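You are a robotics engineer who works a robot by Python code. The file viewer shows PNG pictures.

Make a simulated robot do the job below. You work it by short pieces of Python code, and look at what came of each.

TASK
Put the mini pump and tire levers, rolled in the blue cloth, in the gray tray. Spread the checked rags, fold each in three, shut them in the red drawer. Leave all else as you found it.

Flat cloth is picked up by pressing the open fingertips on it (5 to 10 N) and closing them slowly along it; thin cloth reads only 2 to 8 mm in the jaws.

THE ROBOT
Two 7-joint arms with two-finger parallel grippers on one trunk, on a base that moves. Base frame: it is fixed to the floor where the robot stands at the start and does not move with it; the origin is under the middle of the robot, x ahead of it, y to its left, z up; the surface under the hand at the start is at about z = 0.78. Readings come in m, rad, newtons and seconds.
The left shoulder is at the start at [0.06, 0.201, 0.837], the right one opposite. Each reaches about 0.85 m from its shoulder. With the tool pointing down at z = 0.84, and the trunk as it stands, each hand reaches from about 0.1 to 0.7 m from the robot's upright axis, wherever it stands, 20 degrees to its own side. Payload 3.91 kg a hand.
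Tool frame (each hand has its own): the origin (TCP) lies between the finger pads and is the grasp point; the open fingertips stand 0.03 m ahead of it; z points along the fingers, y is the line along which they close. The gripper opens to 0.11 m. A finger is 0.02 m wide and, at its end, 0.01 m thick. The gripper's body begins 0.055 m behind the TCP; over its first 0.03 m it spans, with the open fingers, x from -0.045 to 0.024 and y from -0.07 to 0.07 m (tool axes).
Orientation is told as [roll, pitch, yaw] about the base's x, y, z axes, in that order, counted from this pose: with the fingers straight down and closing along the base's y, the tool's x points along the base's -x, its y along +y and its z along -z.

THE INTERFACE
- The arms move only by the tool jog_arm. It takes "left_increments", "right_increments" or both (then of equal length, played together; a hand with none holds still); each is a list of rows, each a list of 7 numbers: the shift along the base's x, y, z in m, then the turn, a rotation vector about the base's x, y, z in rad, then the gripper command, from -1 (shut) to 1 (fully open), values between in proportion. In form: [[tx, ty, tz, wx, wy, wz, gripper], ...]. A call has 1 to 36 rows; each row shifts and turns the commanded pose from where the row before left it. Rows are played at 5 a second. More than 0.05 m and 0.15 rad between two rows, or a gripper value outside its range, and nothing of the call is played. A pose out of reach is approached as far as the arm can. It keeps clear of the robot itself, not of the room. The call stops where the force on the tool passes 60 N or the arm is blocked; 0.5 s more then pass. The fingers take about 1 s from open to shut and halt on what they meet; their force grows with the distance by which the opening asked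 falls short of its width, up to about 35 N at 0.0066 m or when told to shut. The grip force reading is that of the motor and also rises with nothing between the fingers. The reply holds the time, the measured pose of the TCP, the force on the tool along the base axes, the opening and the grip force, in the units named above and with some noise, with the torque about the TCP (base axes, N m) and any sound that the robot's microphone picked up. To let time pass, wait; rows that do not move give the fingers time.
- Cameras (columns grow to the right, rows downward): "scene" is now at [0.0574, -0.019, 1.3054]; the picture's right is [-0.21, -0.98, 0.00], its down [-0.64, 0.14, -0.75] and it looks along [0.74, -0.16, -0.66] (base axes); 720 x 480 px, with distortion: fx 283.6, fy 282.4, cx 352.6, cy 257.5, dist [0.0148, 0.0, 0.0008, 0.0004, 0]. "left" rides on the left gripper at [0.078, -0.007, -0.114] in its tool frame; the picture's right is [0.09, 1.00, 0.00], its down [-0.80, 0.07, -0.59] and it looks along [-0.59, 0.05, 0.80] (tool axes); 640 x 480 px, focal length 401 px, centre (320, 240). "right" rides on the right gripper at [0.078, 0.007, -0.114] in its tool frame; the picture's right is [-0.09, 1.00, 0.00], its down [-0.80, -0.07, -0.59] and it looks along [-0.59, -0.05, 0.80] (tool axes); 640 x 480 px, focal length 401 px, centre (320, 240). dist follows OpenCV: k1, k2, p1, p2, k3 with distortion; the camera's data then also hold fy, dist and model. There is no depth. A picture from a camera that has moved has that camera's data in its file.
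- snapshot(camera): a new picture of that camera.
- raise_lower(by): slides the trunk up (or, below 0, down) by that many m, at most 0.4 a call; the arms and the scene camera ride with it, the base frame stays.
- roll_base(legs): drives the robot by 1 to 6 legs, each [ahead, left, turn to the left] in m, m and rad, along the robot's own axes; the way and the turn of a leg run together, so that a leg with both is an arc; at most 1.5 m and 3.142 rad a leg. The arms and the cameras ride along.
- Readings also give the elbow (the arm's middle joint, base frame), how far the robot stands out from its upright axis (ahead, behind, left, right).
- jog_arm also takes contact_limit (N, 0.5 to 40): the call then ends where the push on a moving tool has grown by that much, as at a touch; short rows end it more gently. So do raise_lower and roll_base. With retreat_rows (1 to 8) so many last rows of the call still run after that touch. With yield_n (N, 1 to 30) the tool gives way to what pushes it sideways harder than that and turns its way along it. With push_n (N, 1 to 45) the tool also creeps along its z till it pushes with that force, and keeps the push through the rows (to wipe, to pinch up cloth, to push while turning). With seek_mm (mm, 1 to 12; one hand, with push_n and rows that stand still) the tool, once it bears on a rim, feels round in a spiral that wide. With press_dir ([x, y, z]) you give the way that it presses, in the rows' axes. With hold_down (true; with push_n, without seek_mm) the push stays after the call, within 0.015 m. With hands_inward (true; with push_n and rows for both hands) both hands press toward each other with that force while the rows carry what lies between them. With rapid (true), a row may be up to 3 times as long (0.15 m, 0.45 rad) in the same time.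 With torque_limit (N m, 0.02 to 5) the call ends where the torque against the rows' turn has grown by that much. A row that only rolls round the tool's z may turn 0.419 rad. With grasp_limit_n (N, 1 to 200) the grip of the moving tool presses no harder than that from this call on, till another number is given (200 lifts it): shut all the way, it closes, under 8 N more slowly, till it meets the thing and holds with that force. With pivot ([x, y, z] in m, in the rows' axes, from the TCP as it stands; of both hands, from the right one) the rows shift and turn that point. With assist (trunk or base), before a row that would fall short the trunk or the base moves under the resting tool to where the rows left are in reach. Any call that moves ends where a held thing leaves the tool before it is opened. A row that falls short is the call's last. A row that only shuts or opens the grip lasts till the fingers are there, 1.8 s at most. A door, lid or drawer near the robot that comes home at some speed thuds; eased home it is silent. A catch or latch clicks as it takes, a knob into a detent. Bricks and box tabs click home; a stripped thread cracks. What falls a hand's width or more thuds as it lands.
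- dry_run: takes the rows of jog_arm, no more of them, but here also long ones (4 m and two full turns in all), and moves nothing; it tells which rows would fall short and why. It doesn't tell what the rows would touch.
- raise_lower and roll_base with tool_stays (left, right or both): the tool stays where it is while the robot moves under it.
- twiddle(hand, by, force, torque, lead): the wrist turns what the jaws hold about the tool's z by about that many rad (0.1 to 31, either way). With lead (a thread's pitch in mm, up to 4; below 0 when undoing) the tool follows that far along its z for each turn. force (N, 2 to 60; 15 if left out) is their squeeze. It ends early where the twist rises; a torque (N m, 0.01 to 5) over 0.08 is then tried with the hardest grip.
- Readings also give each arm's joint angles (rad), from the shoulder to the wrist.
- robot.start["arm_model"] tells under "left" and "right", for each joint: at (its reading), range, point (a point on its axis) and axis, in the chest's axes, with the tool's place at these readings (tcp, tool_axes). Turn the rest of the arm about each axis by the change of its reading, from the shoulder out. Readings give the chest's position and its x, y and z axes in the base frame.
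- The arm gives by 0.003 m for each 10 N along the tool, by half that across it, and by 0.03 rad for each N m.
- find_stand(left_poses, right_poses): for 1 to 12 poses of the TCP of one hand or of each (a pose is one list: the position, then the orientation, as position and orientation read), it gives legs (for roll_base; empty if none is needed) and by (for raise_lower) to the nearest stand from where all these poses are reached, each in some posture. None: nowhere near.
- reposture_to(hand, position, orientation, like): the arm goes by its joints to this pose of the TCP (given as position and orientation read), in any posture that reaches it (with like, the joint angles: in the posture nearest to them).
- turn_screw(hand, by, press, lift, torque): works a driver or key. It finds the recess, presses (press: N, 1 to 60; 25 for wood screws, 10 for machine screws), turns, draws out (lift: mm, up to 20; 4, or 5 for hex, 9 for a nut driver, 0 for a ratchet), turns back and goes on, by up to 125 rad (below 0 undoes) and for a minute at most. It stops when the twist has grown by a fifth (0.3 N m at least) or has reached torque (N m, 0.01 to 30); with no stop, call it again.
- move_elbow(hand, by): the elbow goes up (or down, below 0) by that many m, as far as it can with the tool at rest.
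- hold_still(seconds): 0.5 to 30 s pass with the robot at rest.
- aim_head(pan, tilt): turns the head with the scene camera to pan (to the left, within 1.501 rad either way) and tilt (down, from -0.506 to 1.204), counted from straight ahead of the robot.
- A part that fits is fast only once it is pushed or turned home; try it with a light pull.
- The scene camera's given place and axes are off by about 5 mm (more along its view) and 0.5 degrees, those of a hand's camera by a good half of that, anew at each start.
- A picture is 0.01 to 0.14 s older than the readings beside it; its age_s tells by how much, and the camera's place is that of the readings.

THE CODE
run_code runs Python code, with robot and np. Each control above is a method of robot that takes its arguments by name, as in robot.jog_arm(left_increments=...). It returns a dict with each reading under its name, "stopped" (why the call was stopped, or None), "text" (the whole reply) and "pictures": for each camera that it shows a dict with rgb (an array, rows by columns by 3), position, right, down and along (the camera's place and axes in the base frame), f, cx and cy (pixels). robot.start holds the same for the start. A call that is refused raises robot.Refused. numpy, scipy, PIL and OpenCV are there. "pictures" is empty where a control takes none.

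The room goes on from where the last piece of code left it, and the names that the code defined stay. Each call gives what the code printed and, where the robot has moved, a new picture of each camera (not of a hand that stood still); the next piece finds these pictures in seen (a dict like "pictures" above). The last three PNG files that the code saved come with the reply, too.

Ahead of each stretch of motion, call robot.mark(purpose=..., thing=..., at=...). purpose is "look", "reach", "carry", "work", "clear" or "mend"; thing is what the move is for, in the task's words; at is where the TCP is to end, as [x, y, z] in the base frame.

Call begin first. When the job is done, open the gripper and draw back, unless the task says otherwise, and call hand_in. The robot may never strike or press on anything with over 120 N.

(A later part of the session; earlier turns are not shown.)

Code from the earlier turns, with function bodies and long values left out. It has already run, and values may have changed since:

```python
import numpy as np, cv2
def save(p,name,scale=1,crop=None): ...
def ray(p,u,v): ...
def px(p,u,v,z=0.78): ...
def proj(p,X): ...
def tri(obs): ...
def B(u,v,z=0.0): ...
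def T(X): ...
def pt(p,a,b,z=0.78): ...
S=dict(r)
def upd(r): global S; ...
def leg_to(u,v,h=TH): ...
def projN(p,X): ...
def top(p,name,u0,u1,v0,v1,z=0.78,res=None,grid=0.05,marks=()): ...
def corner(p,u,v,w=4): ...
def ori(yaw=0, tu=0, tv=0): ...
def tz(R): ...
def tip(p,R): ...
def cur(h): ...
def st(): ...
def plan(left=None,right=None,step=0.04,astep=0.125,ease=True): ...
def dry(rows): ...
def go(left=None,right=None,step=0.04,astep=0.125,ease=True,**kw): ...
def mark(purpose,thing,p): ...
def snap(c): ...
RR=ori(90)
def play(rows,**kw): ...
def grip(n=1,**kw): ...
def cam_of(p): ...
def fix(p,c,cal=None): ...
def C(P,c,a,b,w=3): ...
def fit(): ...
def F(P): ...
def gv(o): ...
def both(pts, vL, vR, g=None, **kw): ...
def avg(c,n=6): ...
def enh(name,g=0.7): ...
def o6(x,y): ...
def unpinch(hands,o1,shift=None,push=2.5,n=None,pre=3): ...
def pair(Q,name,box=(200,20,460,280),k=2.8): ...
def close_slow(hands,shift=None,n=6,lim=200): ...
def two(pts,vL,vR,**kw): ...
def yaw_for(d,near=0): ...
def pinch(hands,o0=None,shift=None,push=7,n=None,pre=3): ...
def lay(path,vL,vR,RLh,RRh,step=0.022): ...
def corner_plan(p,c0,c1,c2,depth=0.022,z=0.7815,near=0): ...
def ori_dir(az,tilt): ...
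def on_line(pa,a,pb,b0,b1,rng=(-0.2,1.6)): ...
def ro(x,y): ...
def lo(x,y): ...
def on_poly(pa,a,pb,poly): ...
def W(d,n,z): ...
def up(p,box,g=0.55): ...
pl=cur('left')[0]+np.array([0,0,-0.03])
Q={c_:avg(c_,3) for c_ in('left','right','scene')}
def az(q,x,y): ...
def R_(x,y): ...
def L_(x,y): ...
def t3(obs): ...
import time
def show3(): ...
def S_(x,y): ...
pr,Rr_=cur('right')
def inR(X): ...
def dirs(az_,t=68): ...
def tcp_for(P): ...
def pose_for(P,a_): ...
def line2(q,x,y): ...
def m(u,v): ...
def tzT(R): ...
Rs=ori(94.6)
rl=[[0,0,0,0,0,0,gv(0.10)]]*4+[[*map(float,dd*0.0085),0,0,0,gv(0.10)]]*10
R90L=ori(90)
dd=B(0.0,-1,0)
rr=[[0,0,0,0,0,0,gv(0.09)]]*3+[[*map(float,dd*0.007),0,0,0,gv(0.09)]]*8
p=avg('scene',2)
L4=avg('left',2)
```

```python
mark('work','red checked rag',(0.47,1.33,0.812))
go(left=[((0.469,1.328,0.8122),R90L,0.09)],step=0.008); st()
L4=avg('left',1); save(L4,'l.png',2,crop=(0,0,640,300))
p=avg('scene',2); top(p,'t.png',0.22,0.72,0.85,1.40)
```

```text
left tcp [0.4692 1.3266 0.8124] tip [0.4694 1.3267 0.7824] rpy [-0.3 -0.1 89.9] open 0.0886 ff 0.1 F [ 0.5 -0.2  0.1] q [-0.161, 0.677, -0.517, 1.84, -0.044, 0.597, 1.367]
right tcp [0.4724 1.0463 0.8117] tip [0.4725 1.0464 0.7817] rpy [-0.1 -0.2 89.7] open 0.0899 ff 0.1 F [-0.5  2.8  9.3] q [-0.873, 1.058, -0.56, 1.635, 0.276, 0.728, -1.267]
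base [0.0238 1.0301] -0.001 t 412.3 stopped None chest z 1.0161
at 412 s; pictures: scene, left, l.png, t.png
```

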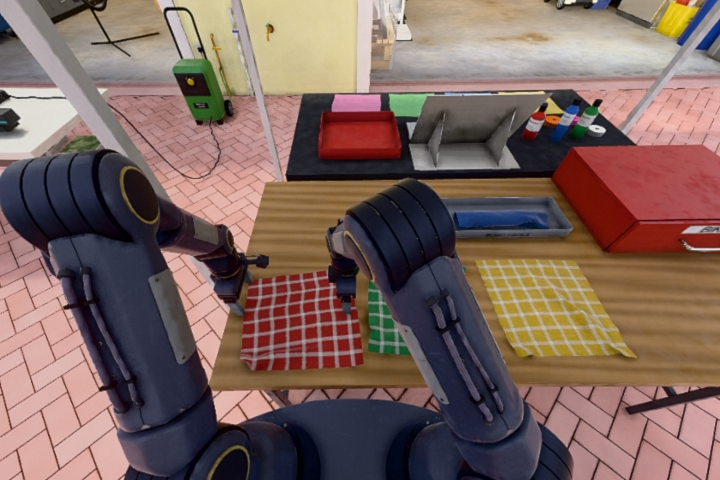

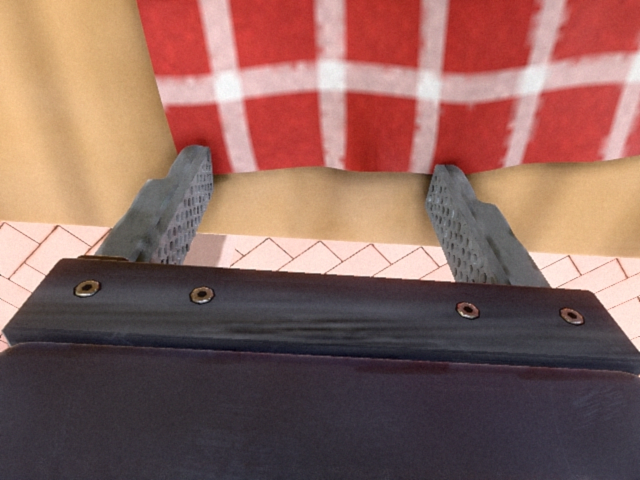

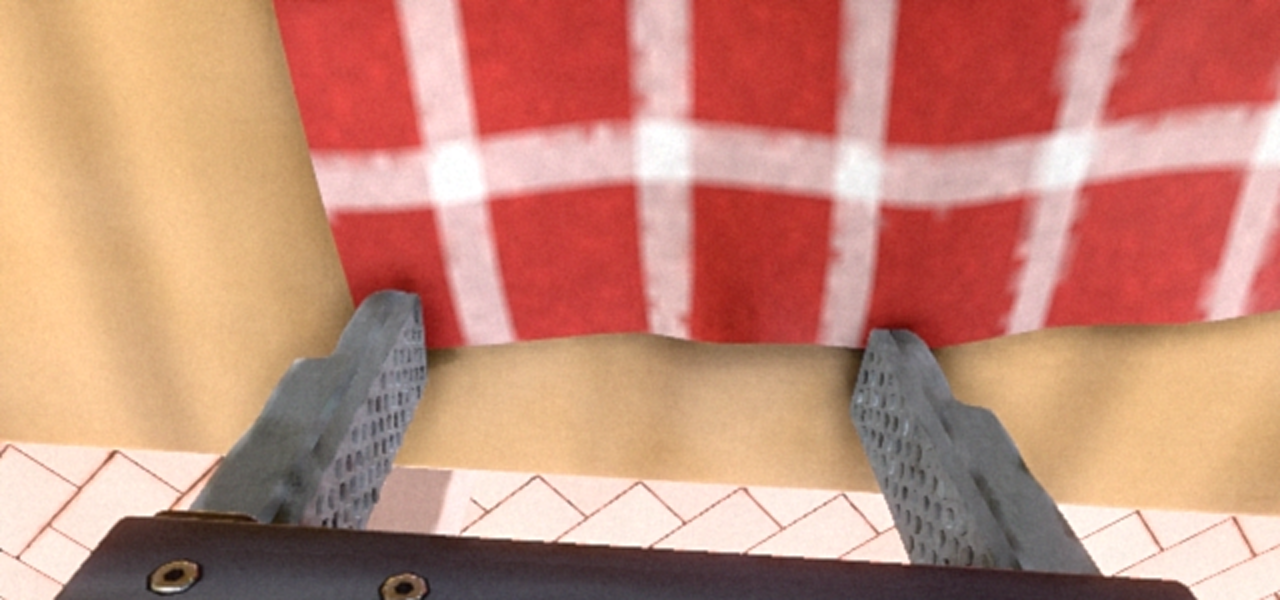

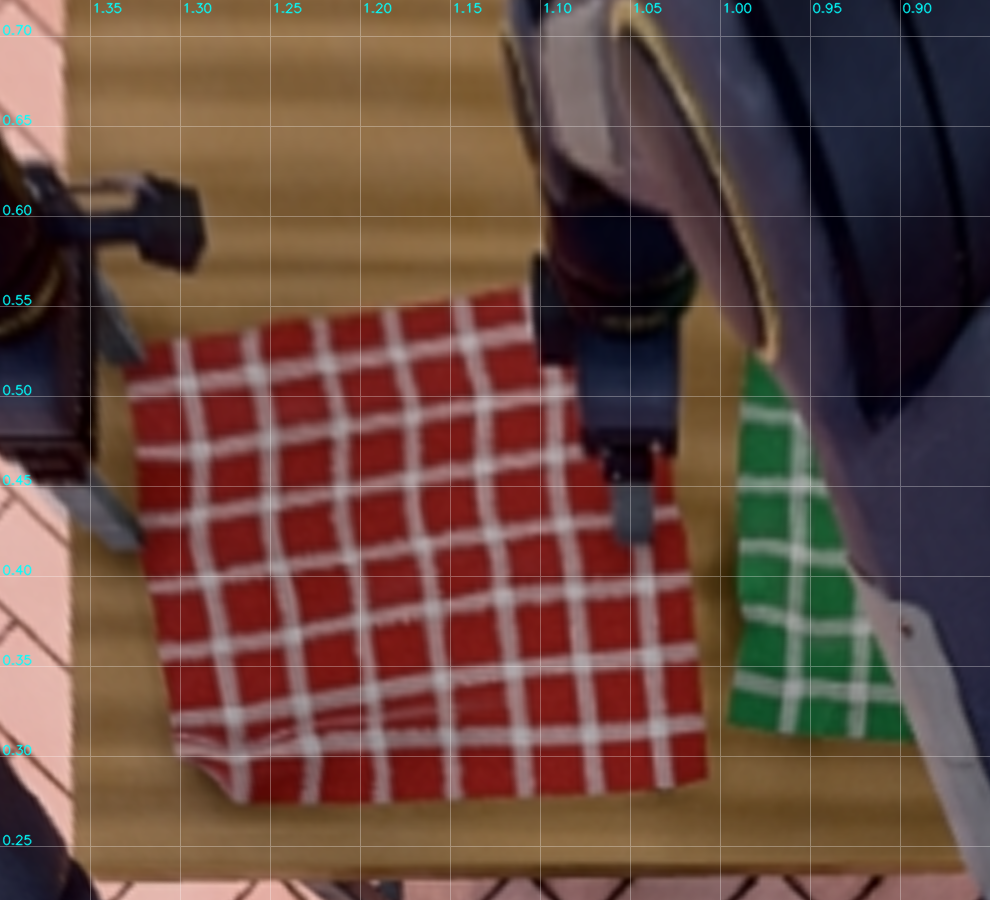

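```python
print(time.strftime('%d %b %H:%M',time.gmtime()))
def frame2(PL,PR):
    w=np.array([PL[0]-PR[0],PL[1]-PR[1],0.]); w/=np.linalg.norm(w); e=np.array([w[1],-w[0],0.]); return e,w,np.degrees(np.arctan2(e[1],e[0]))
PL=np.array([0.444,1.278,0]);PR=np.array([0.4745,1.066,0]); e,w,ang=frame2(PL,PR); print(e,w,ang)
RfL=ori(90+ang);RfR=ori(90+ang); Z=lambda z:np.array([0,0,z])
mark('reach','red checked rag',tuple(PL+Z(0.812)))
pl=cur('left')[0];pr=cur('right')[0]
go(left=[(pl+Z(0.016),None,0.09),(PL+Z(0.83),RfL,0.042),(PL+Z(0.8135),RfL,0.042)],right=[(pr+Z(0.016),None,0.09),(PR+Z(0.83),RfR,0.042),(PR+Z(0.8135),RfR,0.042)],step=[0.012,0.02,0.012]); st()
p=avg('scene',2); top(p,'t.png',0.22,0.62,0.95,1.40)
Q={h:avg(h,1) for h in('left','right')}; pair(Q,'h.png',box=(120,0,520,280),k=1.8)
```

```text
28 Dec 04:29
[0.9898 0.1424 0.    ] [-0.1424  0.9898  0.    ] 8.186849558624564
Traceback (most recent call last):
  File "code128", line 6, in <module>
    mark('reach','red checked rag',tuple(PL+Z(0.812)))
    ~~~~^^^^^^^^^^^^^^^^^^^^^^^^^^^^^^^^^^^^^^^^^^^^^^
  File "code6", line 75, in mark
    def mark(purpose,thing,p): robot.mark(purpose=purpose,thing=thing,at=[float(a) for a in B(*p)])
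                                                                                            ~^^^^
  File "code3", line 4, in B
    def B(u,v,z=0.0): return U*u+V*v+Z*z
                                     ~^~
TypeError: unsupported operand type(s) for *: 'function' and 'float'
at 412 s; pictures: none, as the robot has not moved
```

```python
Z=np.array([0,0,1.0]); up_=lambda z:np.array([0,0,z])
import types
used=set()
for k,f in list(globals().items()):
    if isinstance(f,types.FunctionType):
        used|={n for n in f.__code__.co_names if n in globals() and not isinstance(globals()[n],(types.FunctionType,types.ModuleType,type))}
print(used)
mark('reach','red checked rag',tuple(PL+up_(0.812)))
pl=cur('left')[0];pr=cur('right')[0]
go(left=[(pl+up_(0.016),None,0.09),(PL+up_(0.83),RfL,0.042),(PL+up_(0.8135),RfL,0.042)],right=[(pr+up_(0.016),None,0.09),(PR+up_(0.83),RfR,0.042),(PR+up_(0.8135),RfR,0.042)],step=[0.012,0.02,0.012]); st()
p=avg('scene',2); top(p,'t.png',0.22,0.62,0.95,1.40)
Q={h:avg(h,1) for h in('left','right')}; pair(Q,'h.png',box=(120,0,520,280),k=1.8)
```

```text
{'Ra', 'yA', 'TH', 'Z', 'dirn', 'V', 'R0', 'y72', 'B0', 'La', 'robot', 'OBS', 'x', 'S', 'U', 'dA', 'G', 'p', 'pr', 'nrm', 'RT', 'd72', 'r_', 'CAL'}
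left tcp [0.4442 1.2785 0.8138] tip [0.4442 1.2785 0.7838] rpy [-0.1  0.  98.3] open 0.0416 ff 0.1 F [ 0.1  0.  -0.3] q [-0.328, 0.674, -0.574, 1.963, -0.002, 0.536, 1.59]
right tcp [0.474  1.0639 0.8116] tip [0.474  1.0639 0.7816] rpy [ 0.   0.  98.2] open 0.0416 ff 0.0 F [-1.1 -0.4  6.8] q [-0.867, 1.072, -0.513, 1.59, 0.222, 0.749, -1.337]
base [0.0238 1.0301] -0.001 t 414.2 stopped None chest z 1.0162
at 414 s; pictures: scene, right, left, t.png, h.png
```

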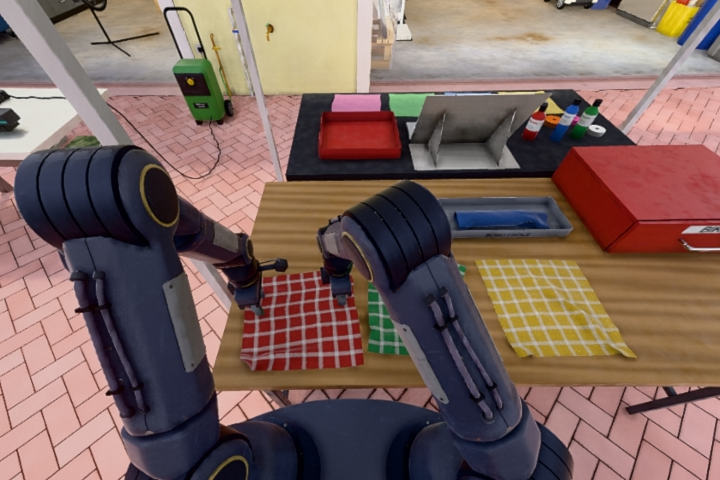

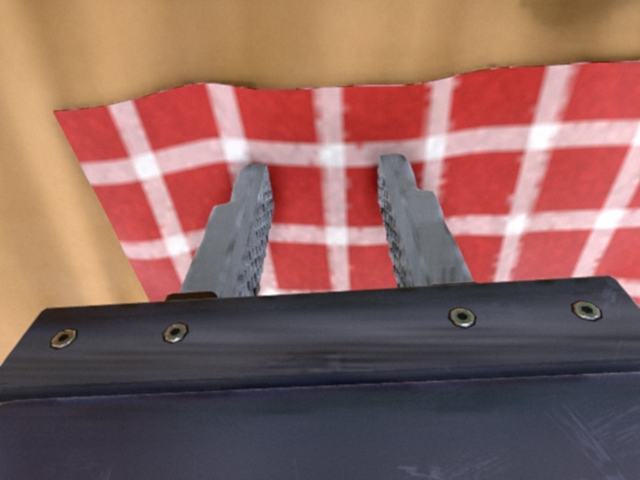

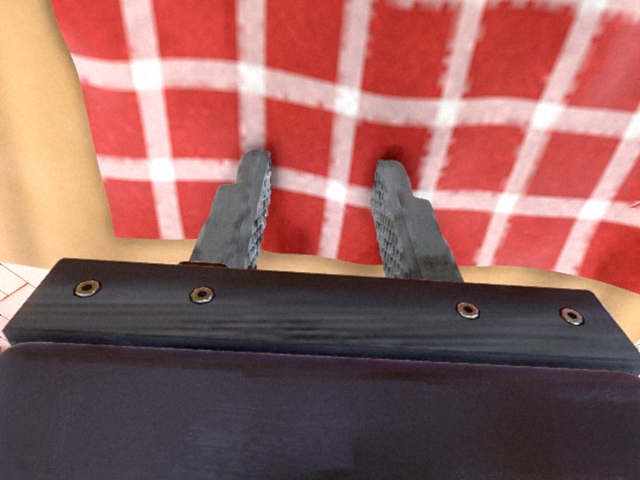

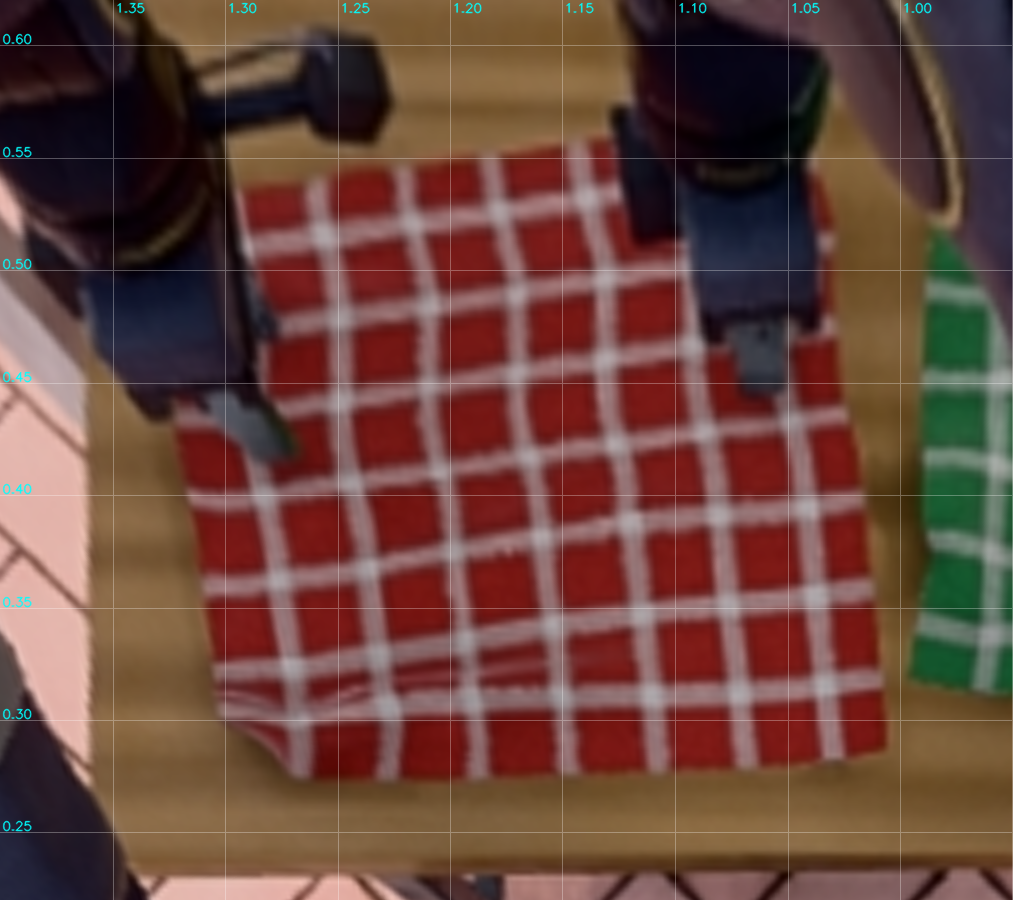

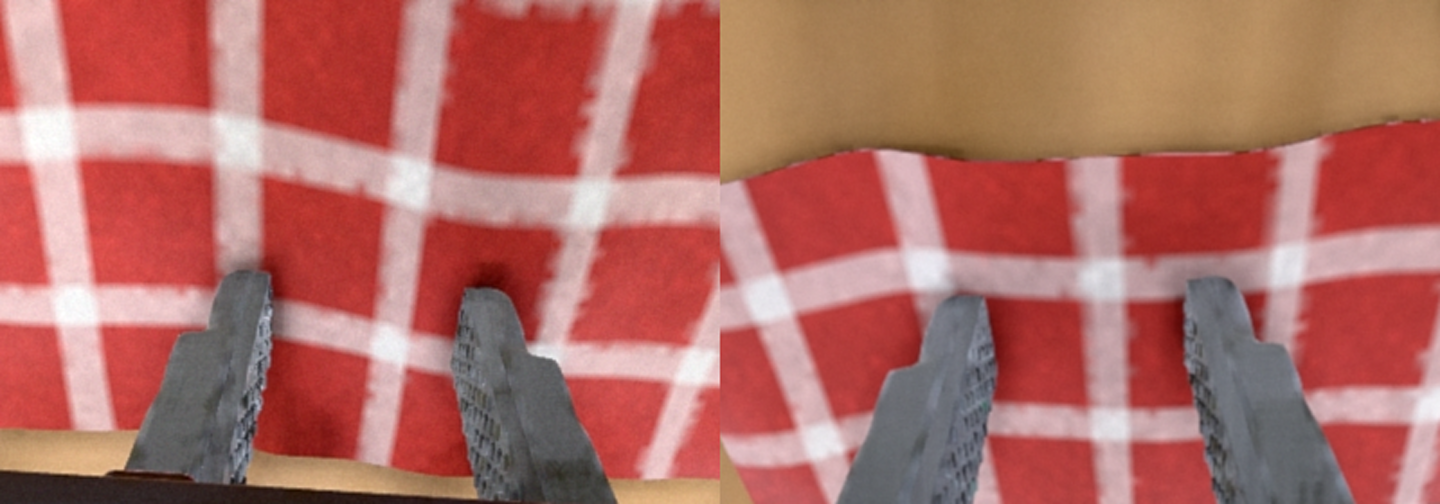

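```python
mark('work','red checked rag',tuple(PL-0.05*e+up_(0.908)))
pinch(['left','right'],push=10,n=10,pre=4); st()
def arc(pts,PL,PR,e,w,g=None,step=0.02,sp=0.0):
    # pts: (offset along e, fingertip height over the table[, opening])
    L=[];R=[]
    for q in pts:
        o=q[2] if len(q)>2 else g
        L.append((PL+q[0]*e+sp*w+up_(0.8108+q[1]),RfL,o)); R.append((PR+q[0]*e-sp*w+up_(0.8108+q[1]),RfR,o))
    return plan(L,R,step=step)
if S['left_opening']>0.001 and S['right_opening']>0.001:
    play(arc([(-0.003,0.02),(-0.02,0.065),(-0.055,0.098)],PL,PR,e,w,0.0,step=[0.012,0.02,0.02],sp=0.001)); st()
p=avg('scene',1); save(p,'s.png',5,crop=(200,220,420,390))
Q={h:avg(h,1) for h in('left','right')}; pair(Q,'h.png',box=(120,0,520,280),k=1.8)
```

```text
left tcp [0.4438 1.2781 0.8113] tip [0.4438 1.2782 0.7813] rpy [ 0.  -0.1 98.4] open 0.0021 ff 34.8 F [-1.2 -0.  10.5] q [-0.325, 0.684, -0.572, 1.96, 0.003, 0.531, 1.588]
right tcp [0.474  1.0644 0.8116] tip [0.474  1.0645 0.7816] rpy [-0.2  0.  98.3] open 0.0021 ff 34.4 F [-0.6  0.   9.5] q [-0.866, 1.073, -0.51, 1.587, 0.22, 0.745, -1.337]
base [0.0238 1.0301] -0.001 t 420.2 stopped None chest z 1.0162
left tcp [0.3897 1.2714 0.9056] tip [0.3897 1.2714 0.8756] rpy [ 0.   0.  98.4] open 0.0021 ff 35.7 F [ 0.4 -0.2 -0.4] q [-0.628, 0.342, -0.756, 2.108, -0.173, 0.752, 1.754]
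right tcp [0.4208 1.056  0.9048] tip [0.4208 1.056  0.8748] rpy [-0.1  0.  98.2] open 0.0021 ff 35.0 F [0.  0.2 0.3] q [-1.054, 0.81, -0.59, 1.751, 0.161, 0.88, -1.255]
base [0.0238 1.0301] -0.001 t 422.4 stopped None chest z 1.017
at 423 s; pictures: scene, right, left, s.png, h.png
```

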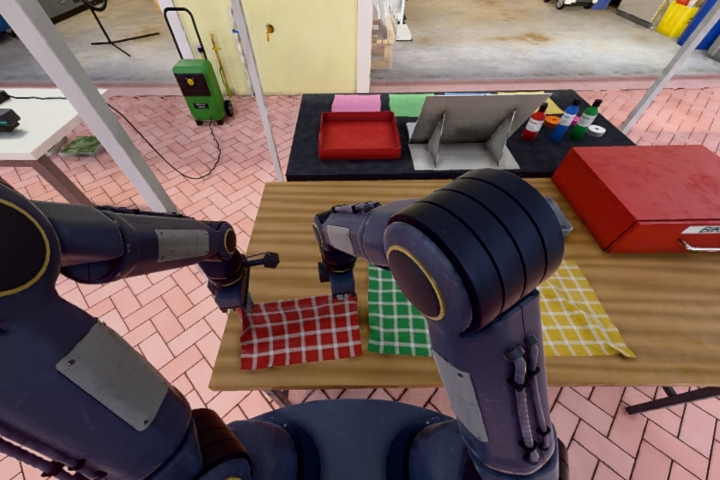

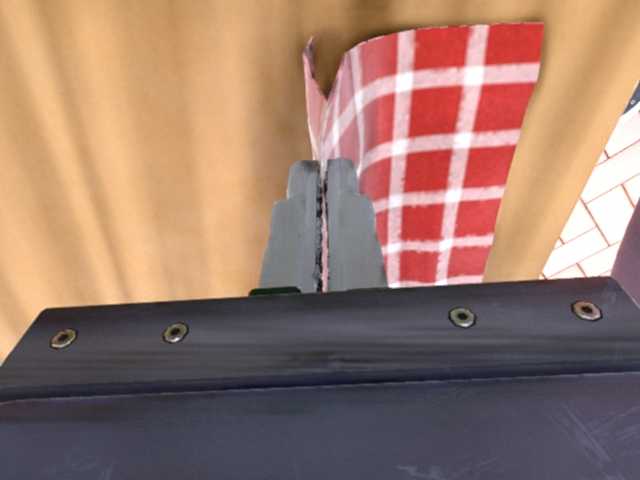

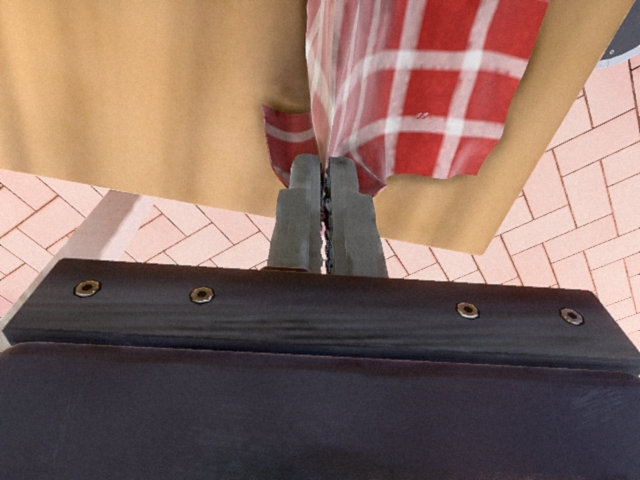

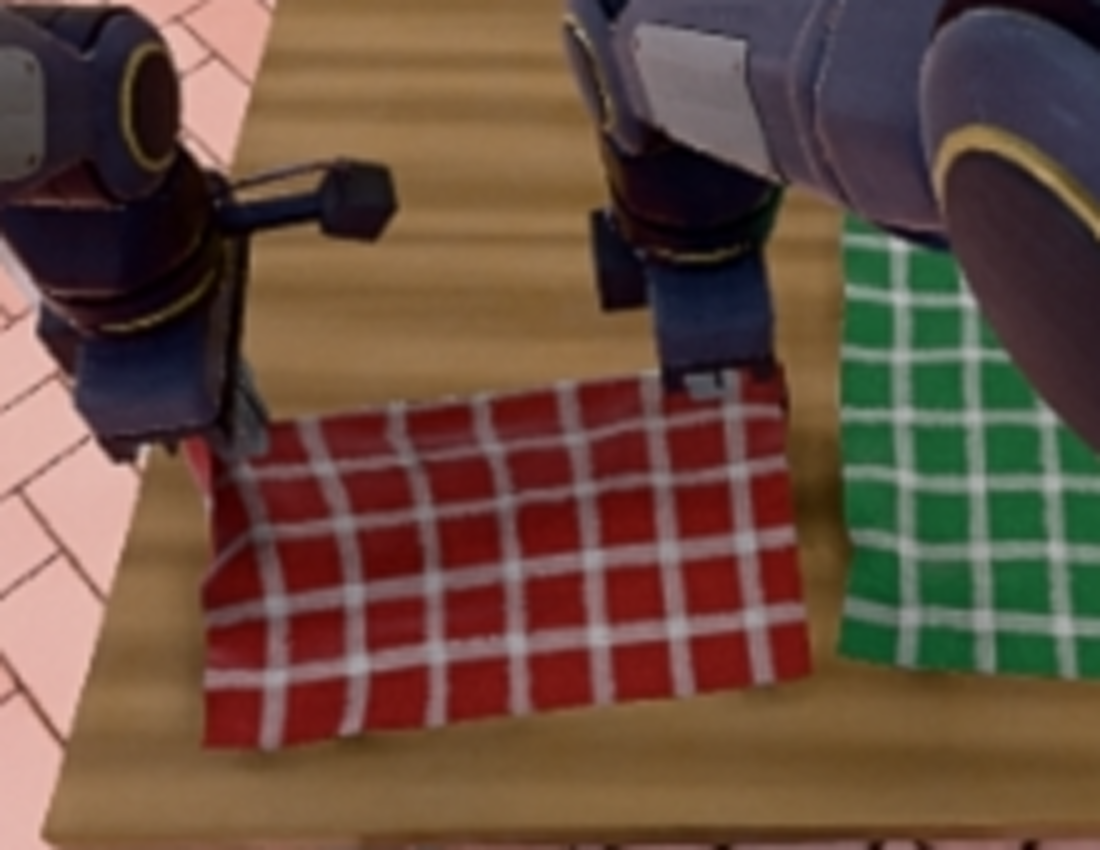

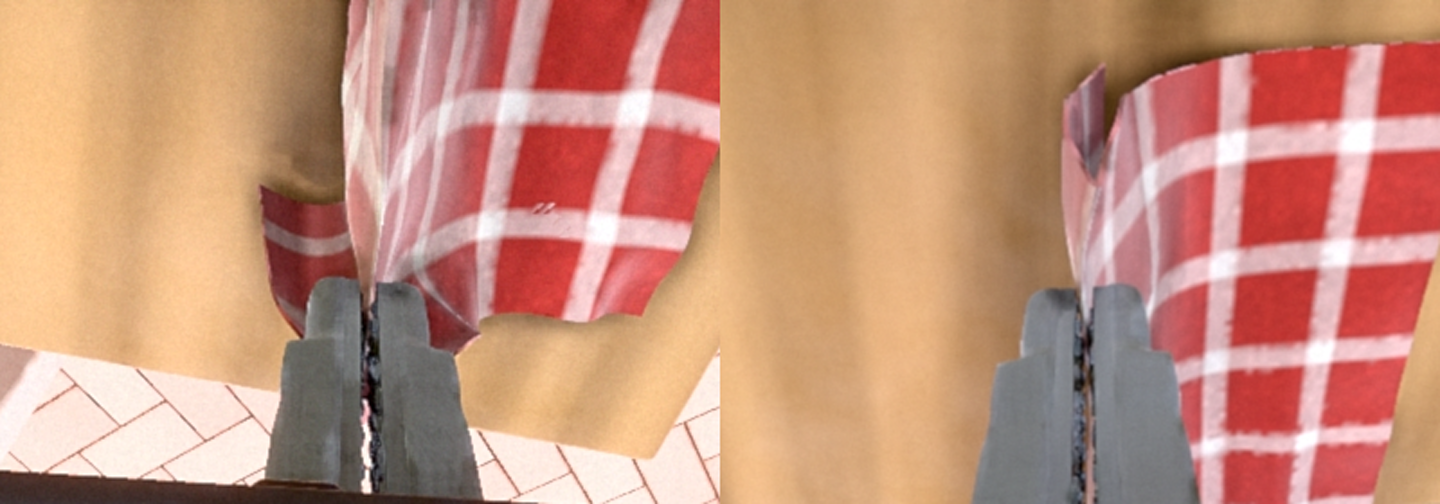

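```python
def arc(pts,PL,PR,e,w,step=0.02,sp=0.001,RL_=None,RR_=None):
    # pts: (offset along e, fingertip height over the table, offset along w, opening)
    L=[];R=[]
    for a,h,b,o in pts:
        L.append((PL+a*e+(b+sp)*w+up_(0.8108+h),RL_ or RfL,o)); R.append((PR+a*e+(b-sp)*w+up_(0.8108+h),RR_ or RfR,o))
    return plan(L,R,step=step)
mark('work','red checked rag',tuple(PL+0.04*e+up_(0.818)))
play(arc([(-0.052,0.082,0.010,0),(-0.02,0.06,-0.003,0),(0.015,0.03,-0.007,0),(0.04,0.007,-0.003,0)],PL,PR,e,w,step=0.014)); st()
p=avg('scene',2); top(p,'t.png',0.22,0.62,0.95,1.40)
Q={h:avg(h,1) for h in('left','right')}; pair(Q,'h.png',box=(60,0,580,280),k=1.4)
```

```text
left tcp [0.4837 1.282  0.8182] tip [0.4836 1.2819 0.7882] rpy [ 0.1  0.  97.9] open 0.0021 ff 34.4 F [ 0.1 -0.3  0.9] q [-0.3, 0.731, -0.564, 1.81, 0.03, 0.635, 1.559]
right tcp [0.5145 1.0684 0.8173] tip [0.5145 1.0684 0.7873] rpy [ 0.   0.  97.8] open 0.0021 ff 35.0 F [-0.3  0.3  1.3] q [-0.806, 1.124, -0.515, 1.421, 0.211, 0.85, -1.344]
base [0.0238 1.0301] -0.001 t 426.0 stopped None chest z 1.0162
at 426 s; pictures: scene, right, left, t.png, h.png
```

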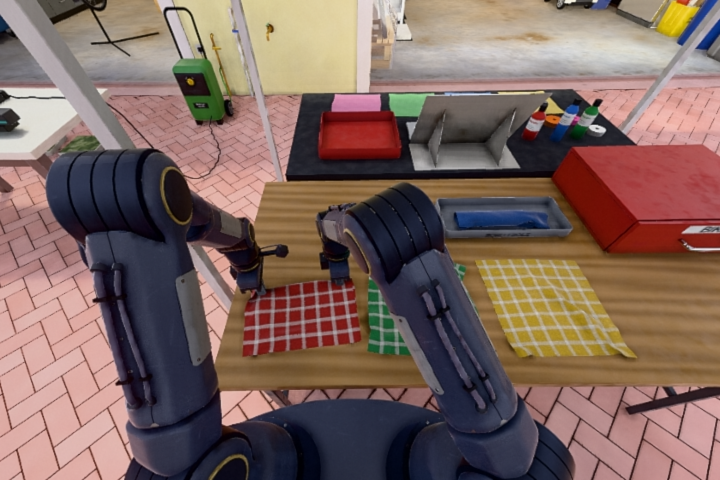

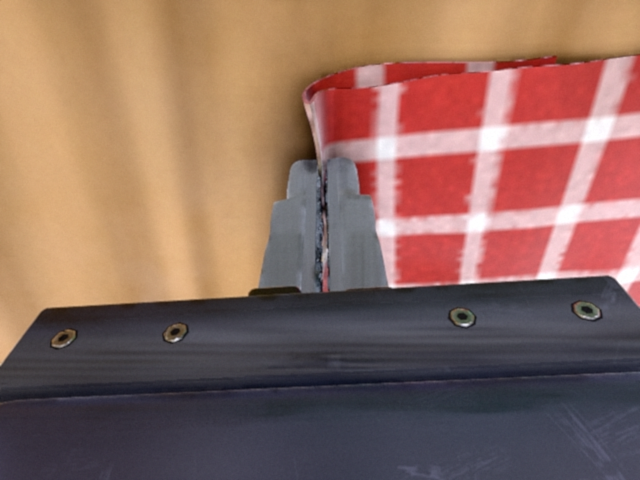

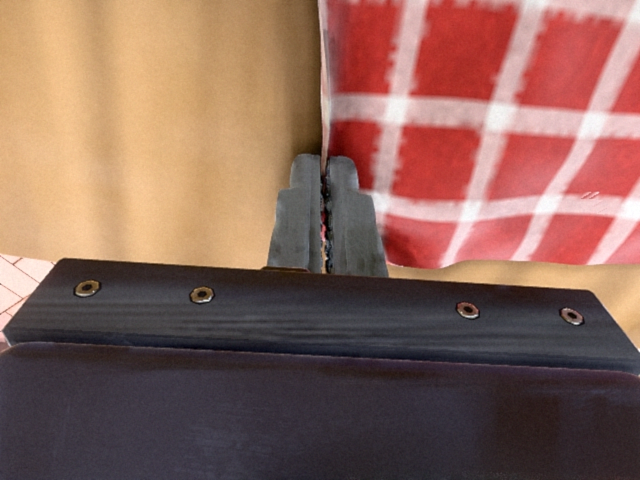

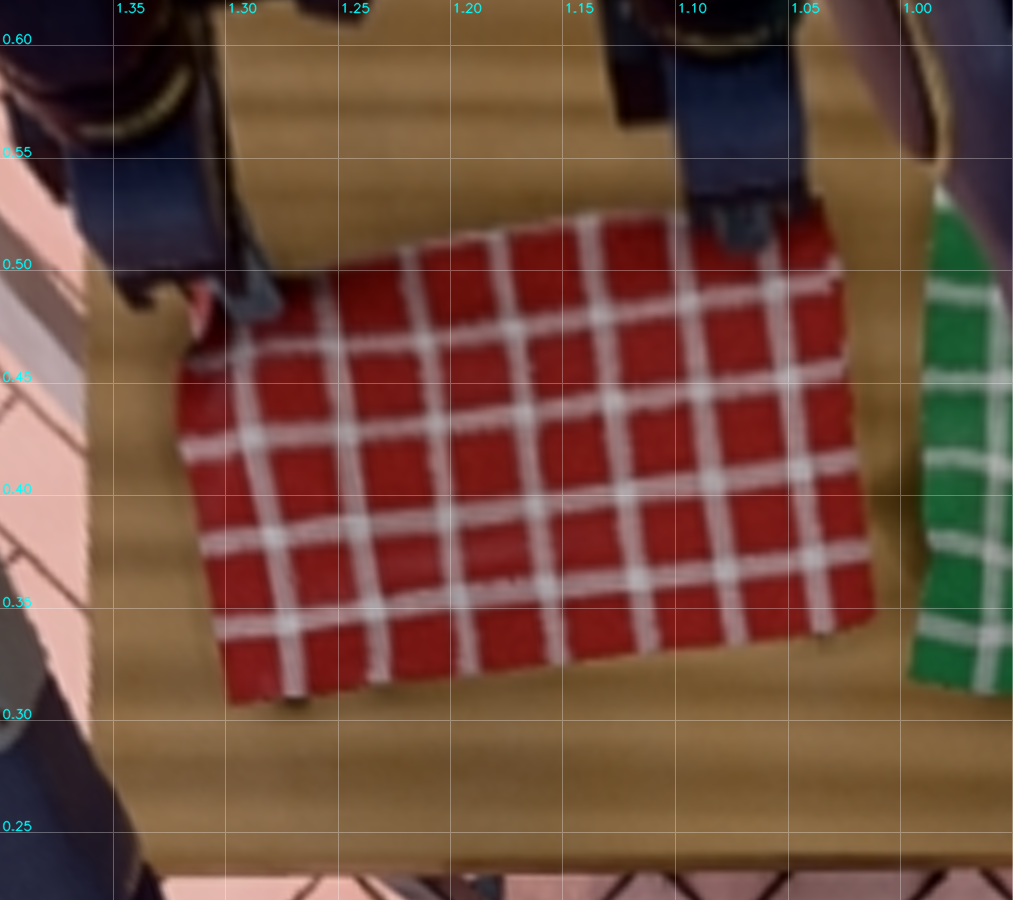

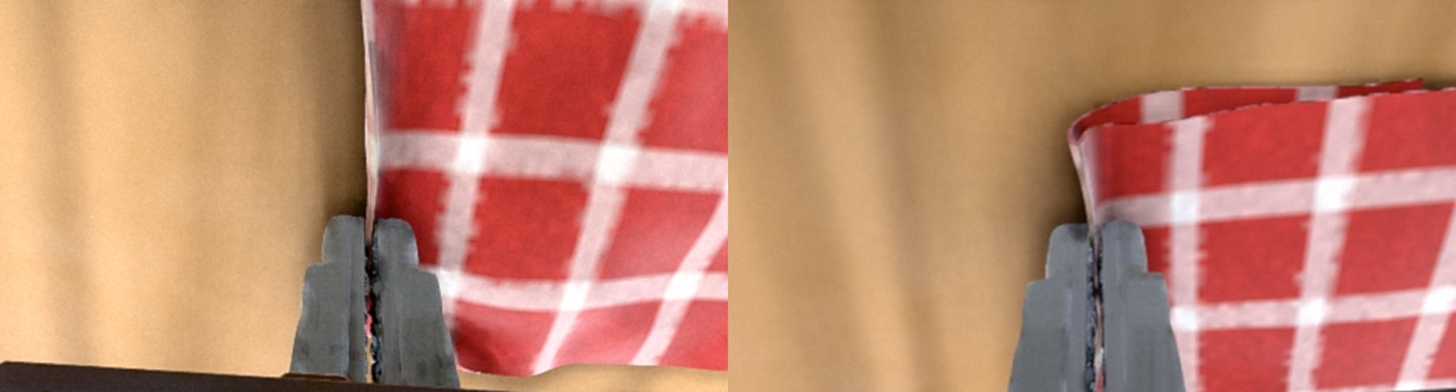

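```python
print(np.round(pt(Q['right'],557,57,0.7815),4))
PL2=np.array([0.406,1.291,0]);PR2=np.array([0.437,1.047,0]); e2,w2,ang2=frame2(PL2,PR2); print(ang2)
mark('clear','red checked rag',tuple(PL2+up_(0.845)))
def W2(a,h,b,o): return (PL+a*e+(b+0.001)*w+up_(0.8108+h),RfL,o),(PR+a*e+(b-0.001)*w+up_(0.8108+h),RfR,o)
ws=[W2(0.048,0.006,-0.003,0.024),W2(0.068,0.008,-0.003,0.024),W2(0.066,0.035,-0.003,0.03)]
go(left=[x[0] for x in ws]+[(PL2+up_(0.85),ori(90+ang2),0.042)],right=[x[1] for x in ws]+[(PR2+up_(0.85),ori(90+ang2),0.042)],step=[0.008,0.01,0.015,0.025]); st()
p=avg('scene',2); top(p,'t.png',0.22,0.62,0.95,1.40)
Q={h:avg(h,1) for h in('left','right')}; pair(Q,'h.png',box=(60,0,580,280),k=1.4)
```

```text
[0.4342 1.0196 0.7815]
7.2405901296450015
left tcp [0.4061 1.2905 0.8498] tip [0.4062 1.2906 0.8198] rpy [-0.2  0.  97.1] open 0.0409 ff 0.1 F [ 0.3 -0.  -0.2] q [-0.421, 0.508, -0.674, 2.087, -0.066, 0.574, 1.576]
right tcp [0.4371 1.047  0.8503] tip [0.4369 1.0469 0.8203] rpy [ 0.4  0.2 97.6] open 0.0413 ff 0.1 F [-0.3  0.   0.5] q [-0.946, 0.922, -0.541, 1.744, 0.183, 0.761, -1.299]
base [0.0238 1.0301] -0.001 t 428.7 stopped None chest z 1.0162
at 429 s; pictures: scene, right, left, t.png, h.png
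```

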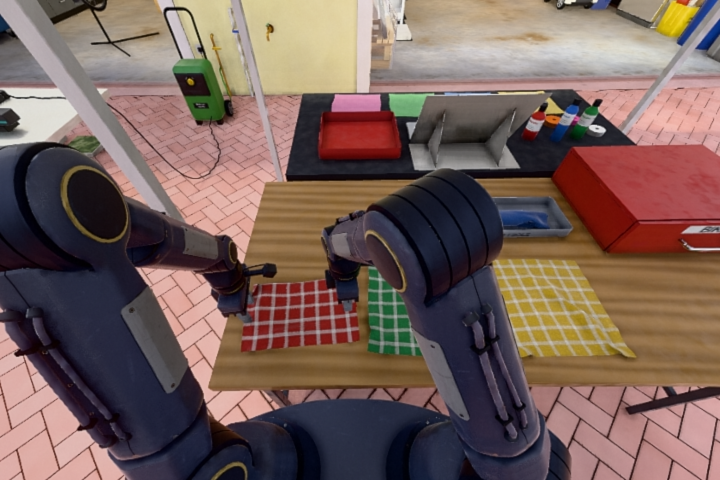

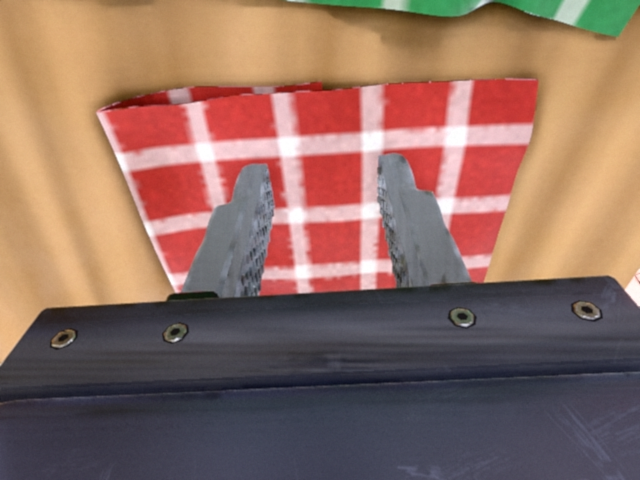

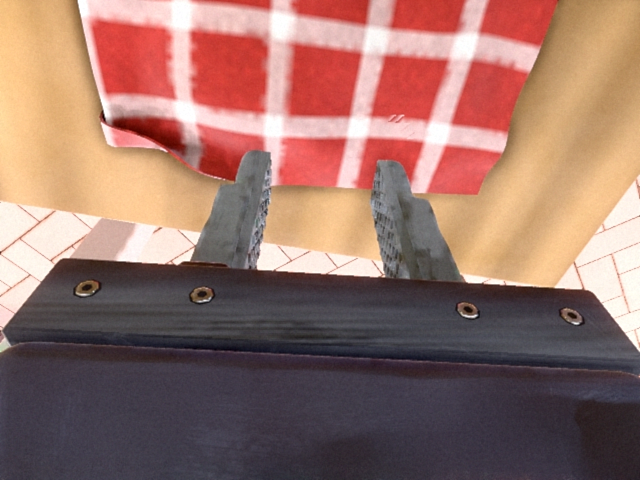

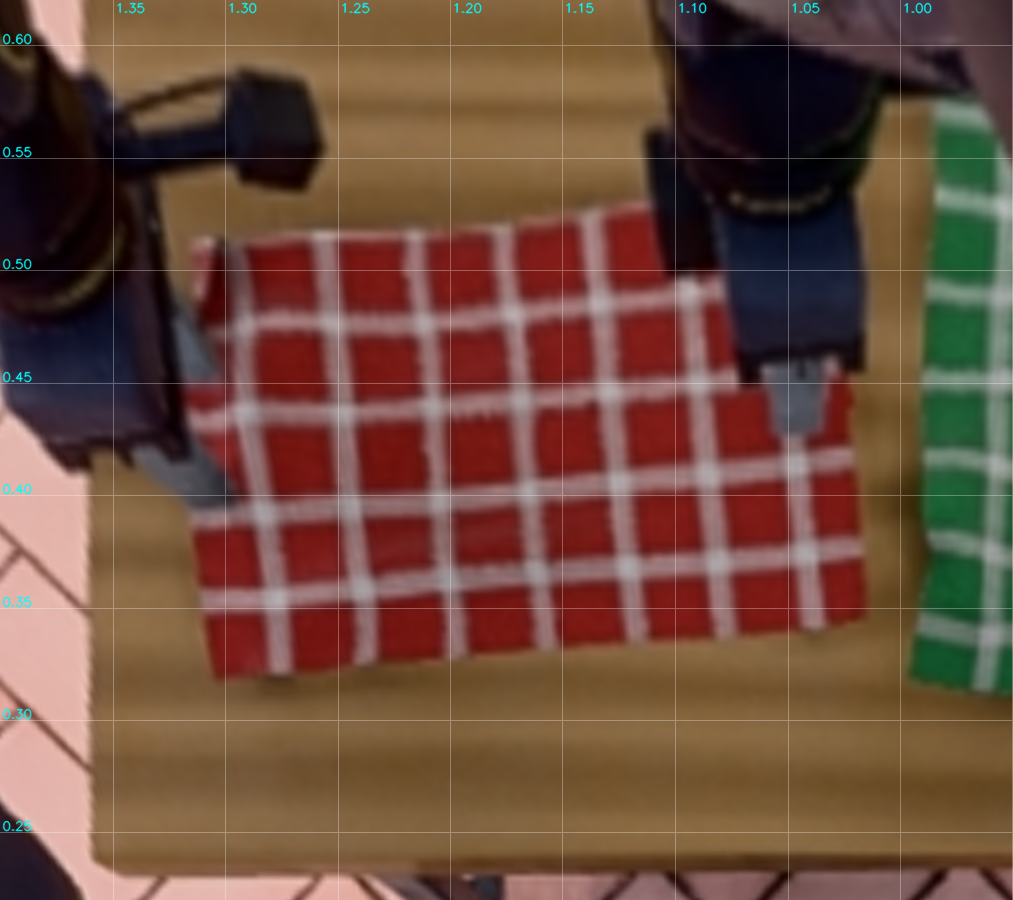

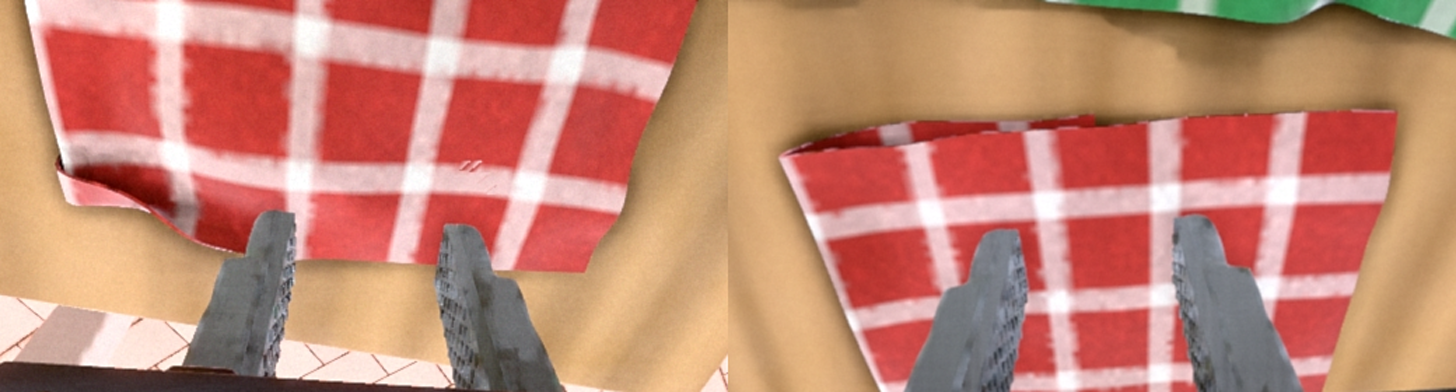

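```python
PL=np.array([0.417,1.289,0]);PR=np.array([0.4375,1.046,0]); e,w,ang=frame2(PL,PR); print(ang)
RfL=ori(90+ang,-1);RfR=ori(90+ang,-1)
mark('work','red checked rag',tuple(PL+0.055*e+up_(0.908)))
go(left=[(PL+up_(0.8145),RfL,0.042)],right=[(PR+up_(0.8145),RfR,0.042)],step=0.015)
pinch(['left','right'],push=10,n=10,pre=4); st()
Q0={h:avg(h,1) for h in('left','right')}; pair(Q0,'h0.png',box=(120,0,520,280),k=1.8)
if S['left_opening']>0.001 and S['right_opening']>0.001:
    play(arc([(0.003,0.02,0,0),(0.02,0.065,0,0),(0.05,0.10,0,0)],PL,PR,e,w,step=[0.012,0.02,0.02])); st()
p=avg('scene',1); save(p,'s.png',5,crop=(200,220,420,390))
Q={h:avg(h,1) for h in('left','right')}; pair(Q,'h.png',box=(120,0,520,280),k=1.8)
```

```text
4.822176435741931
left tcp [0.4175 1.2889 0.8119] tip [0.4179 1.2888 0.7819] rpy [-0.8  0.3 95.1] open 0.0024 ff 35.2 F [-0.1  1.2 10.8] q [-0.311, 0.625, -0.592, 2.061, -0.014, 0.463, 1.501]
right tcp [0.4378 1.0464 0.8127] tip [0.4387 1.0465 0.7827] rpy [-1.6 -0.1 94.6] open 0.0021 ff 35.1 F [ 0.2 -0.4 10. ] q [-0.911, 0.995, -0.513, 1.772, 0.208, 0.625, -1.265]
base [0.0238 1.0302] -0.001 t 435.7 stopped None chest z 1.0163
left tcp [0.4659 1.2944 0.9071] tip [0.4665 1.2945 0.8771] rpy [-1.2 -0.1 94.6] open 0.0024 ff 34.5 F [ 0.6 -0.3 -0.8] q [-0.447, 0.492, -0.668, 1.845, -0.066, 0.822, 1.546]
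right tcp [0.4871 1.0486 0.9065] tip [0.4874 1.0484 0.8765] rpy [-0.5  0.4 94.6] open 0.0021 ff 34.8 F [-0.5  0.7  0.4] q [-0.913, 0.895, -0.574, 1.536, 0.147, 0.969, -1.26]
base [0.0238 1.0301] -0.001 t 438.4 stopped None chest z 1.0166
at 439 s; pictures: scene, right, left, h0.png, s.png, h.png
```

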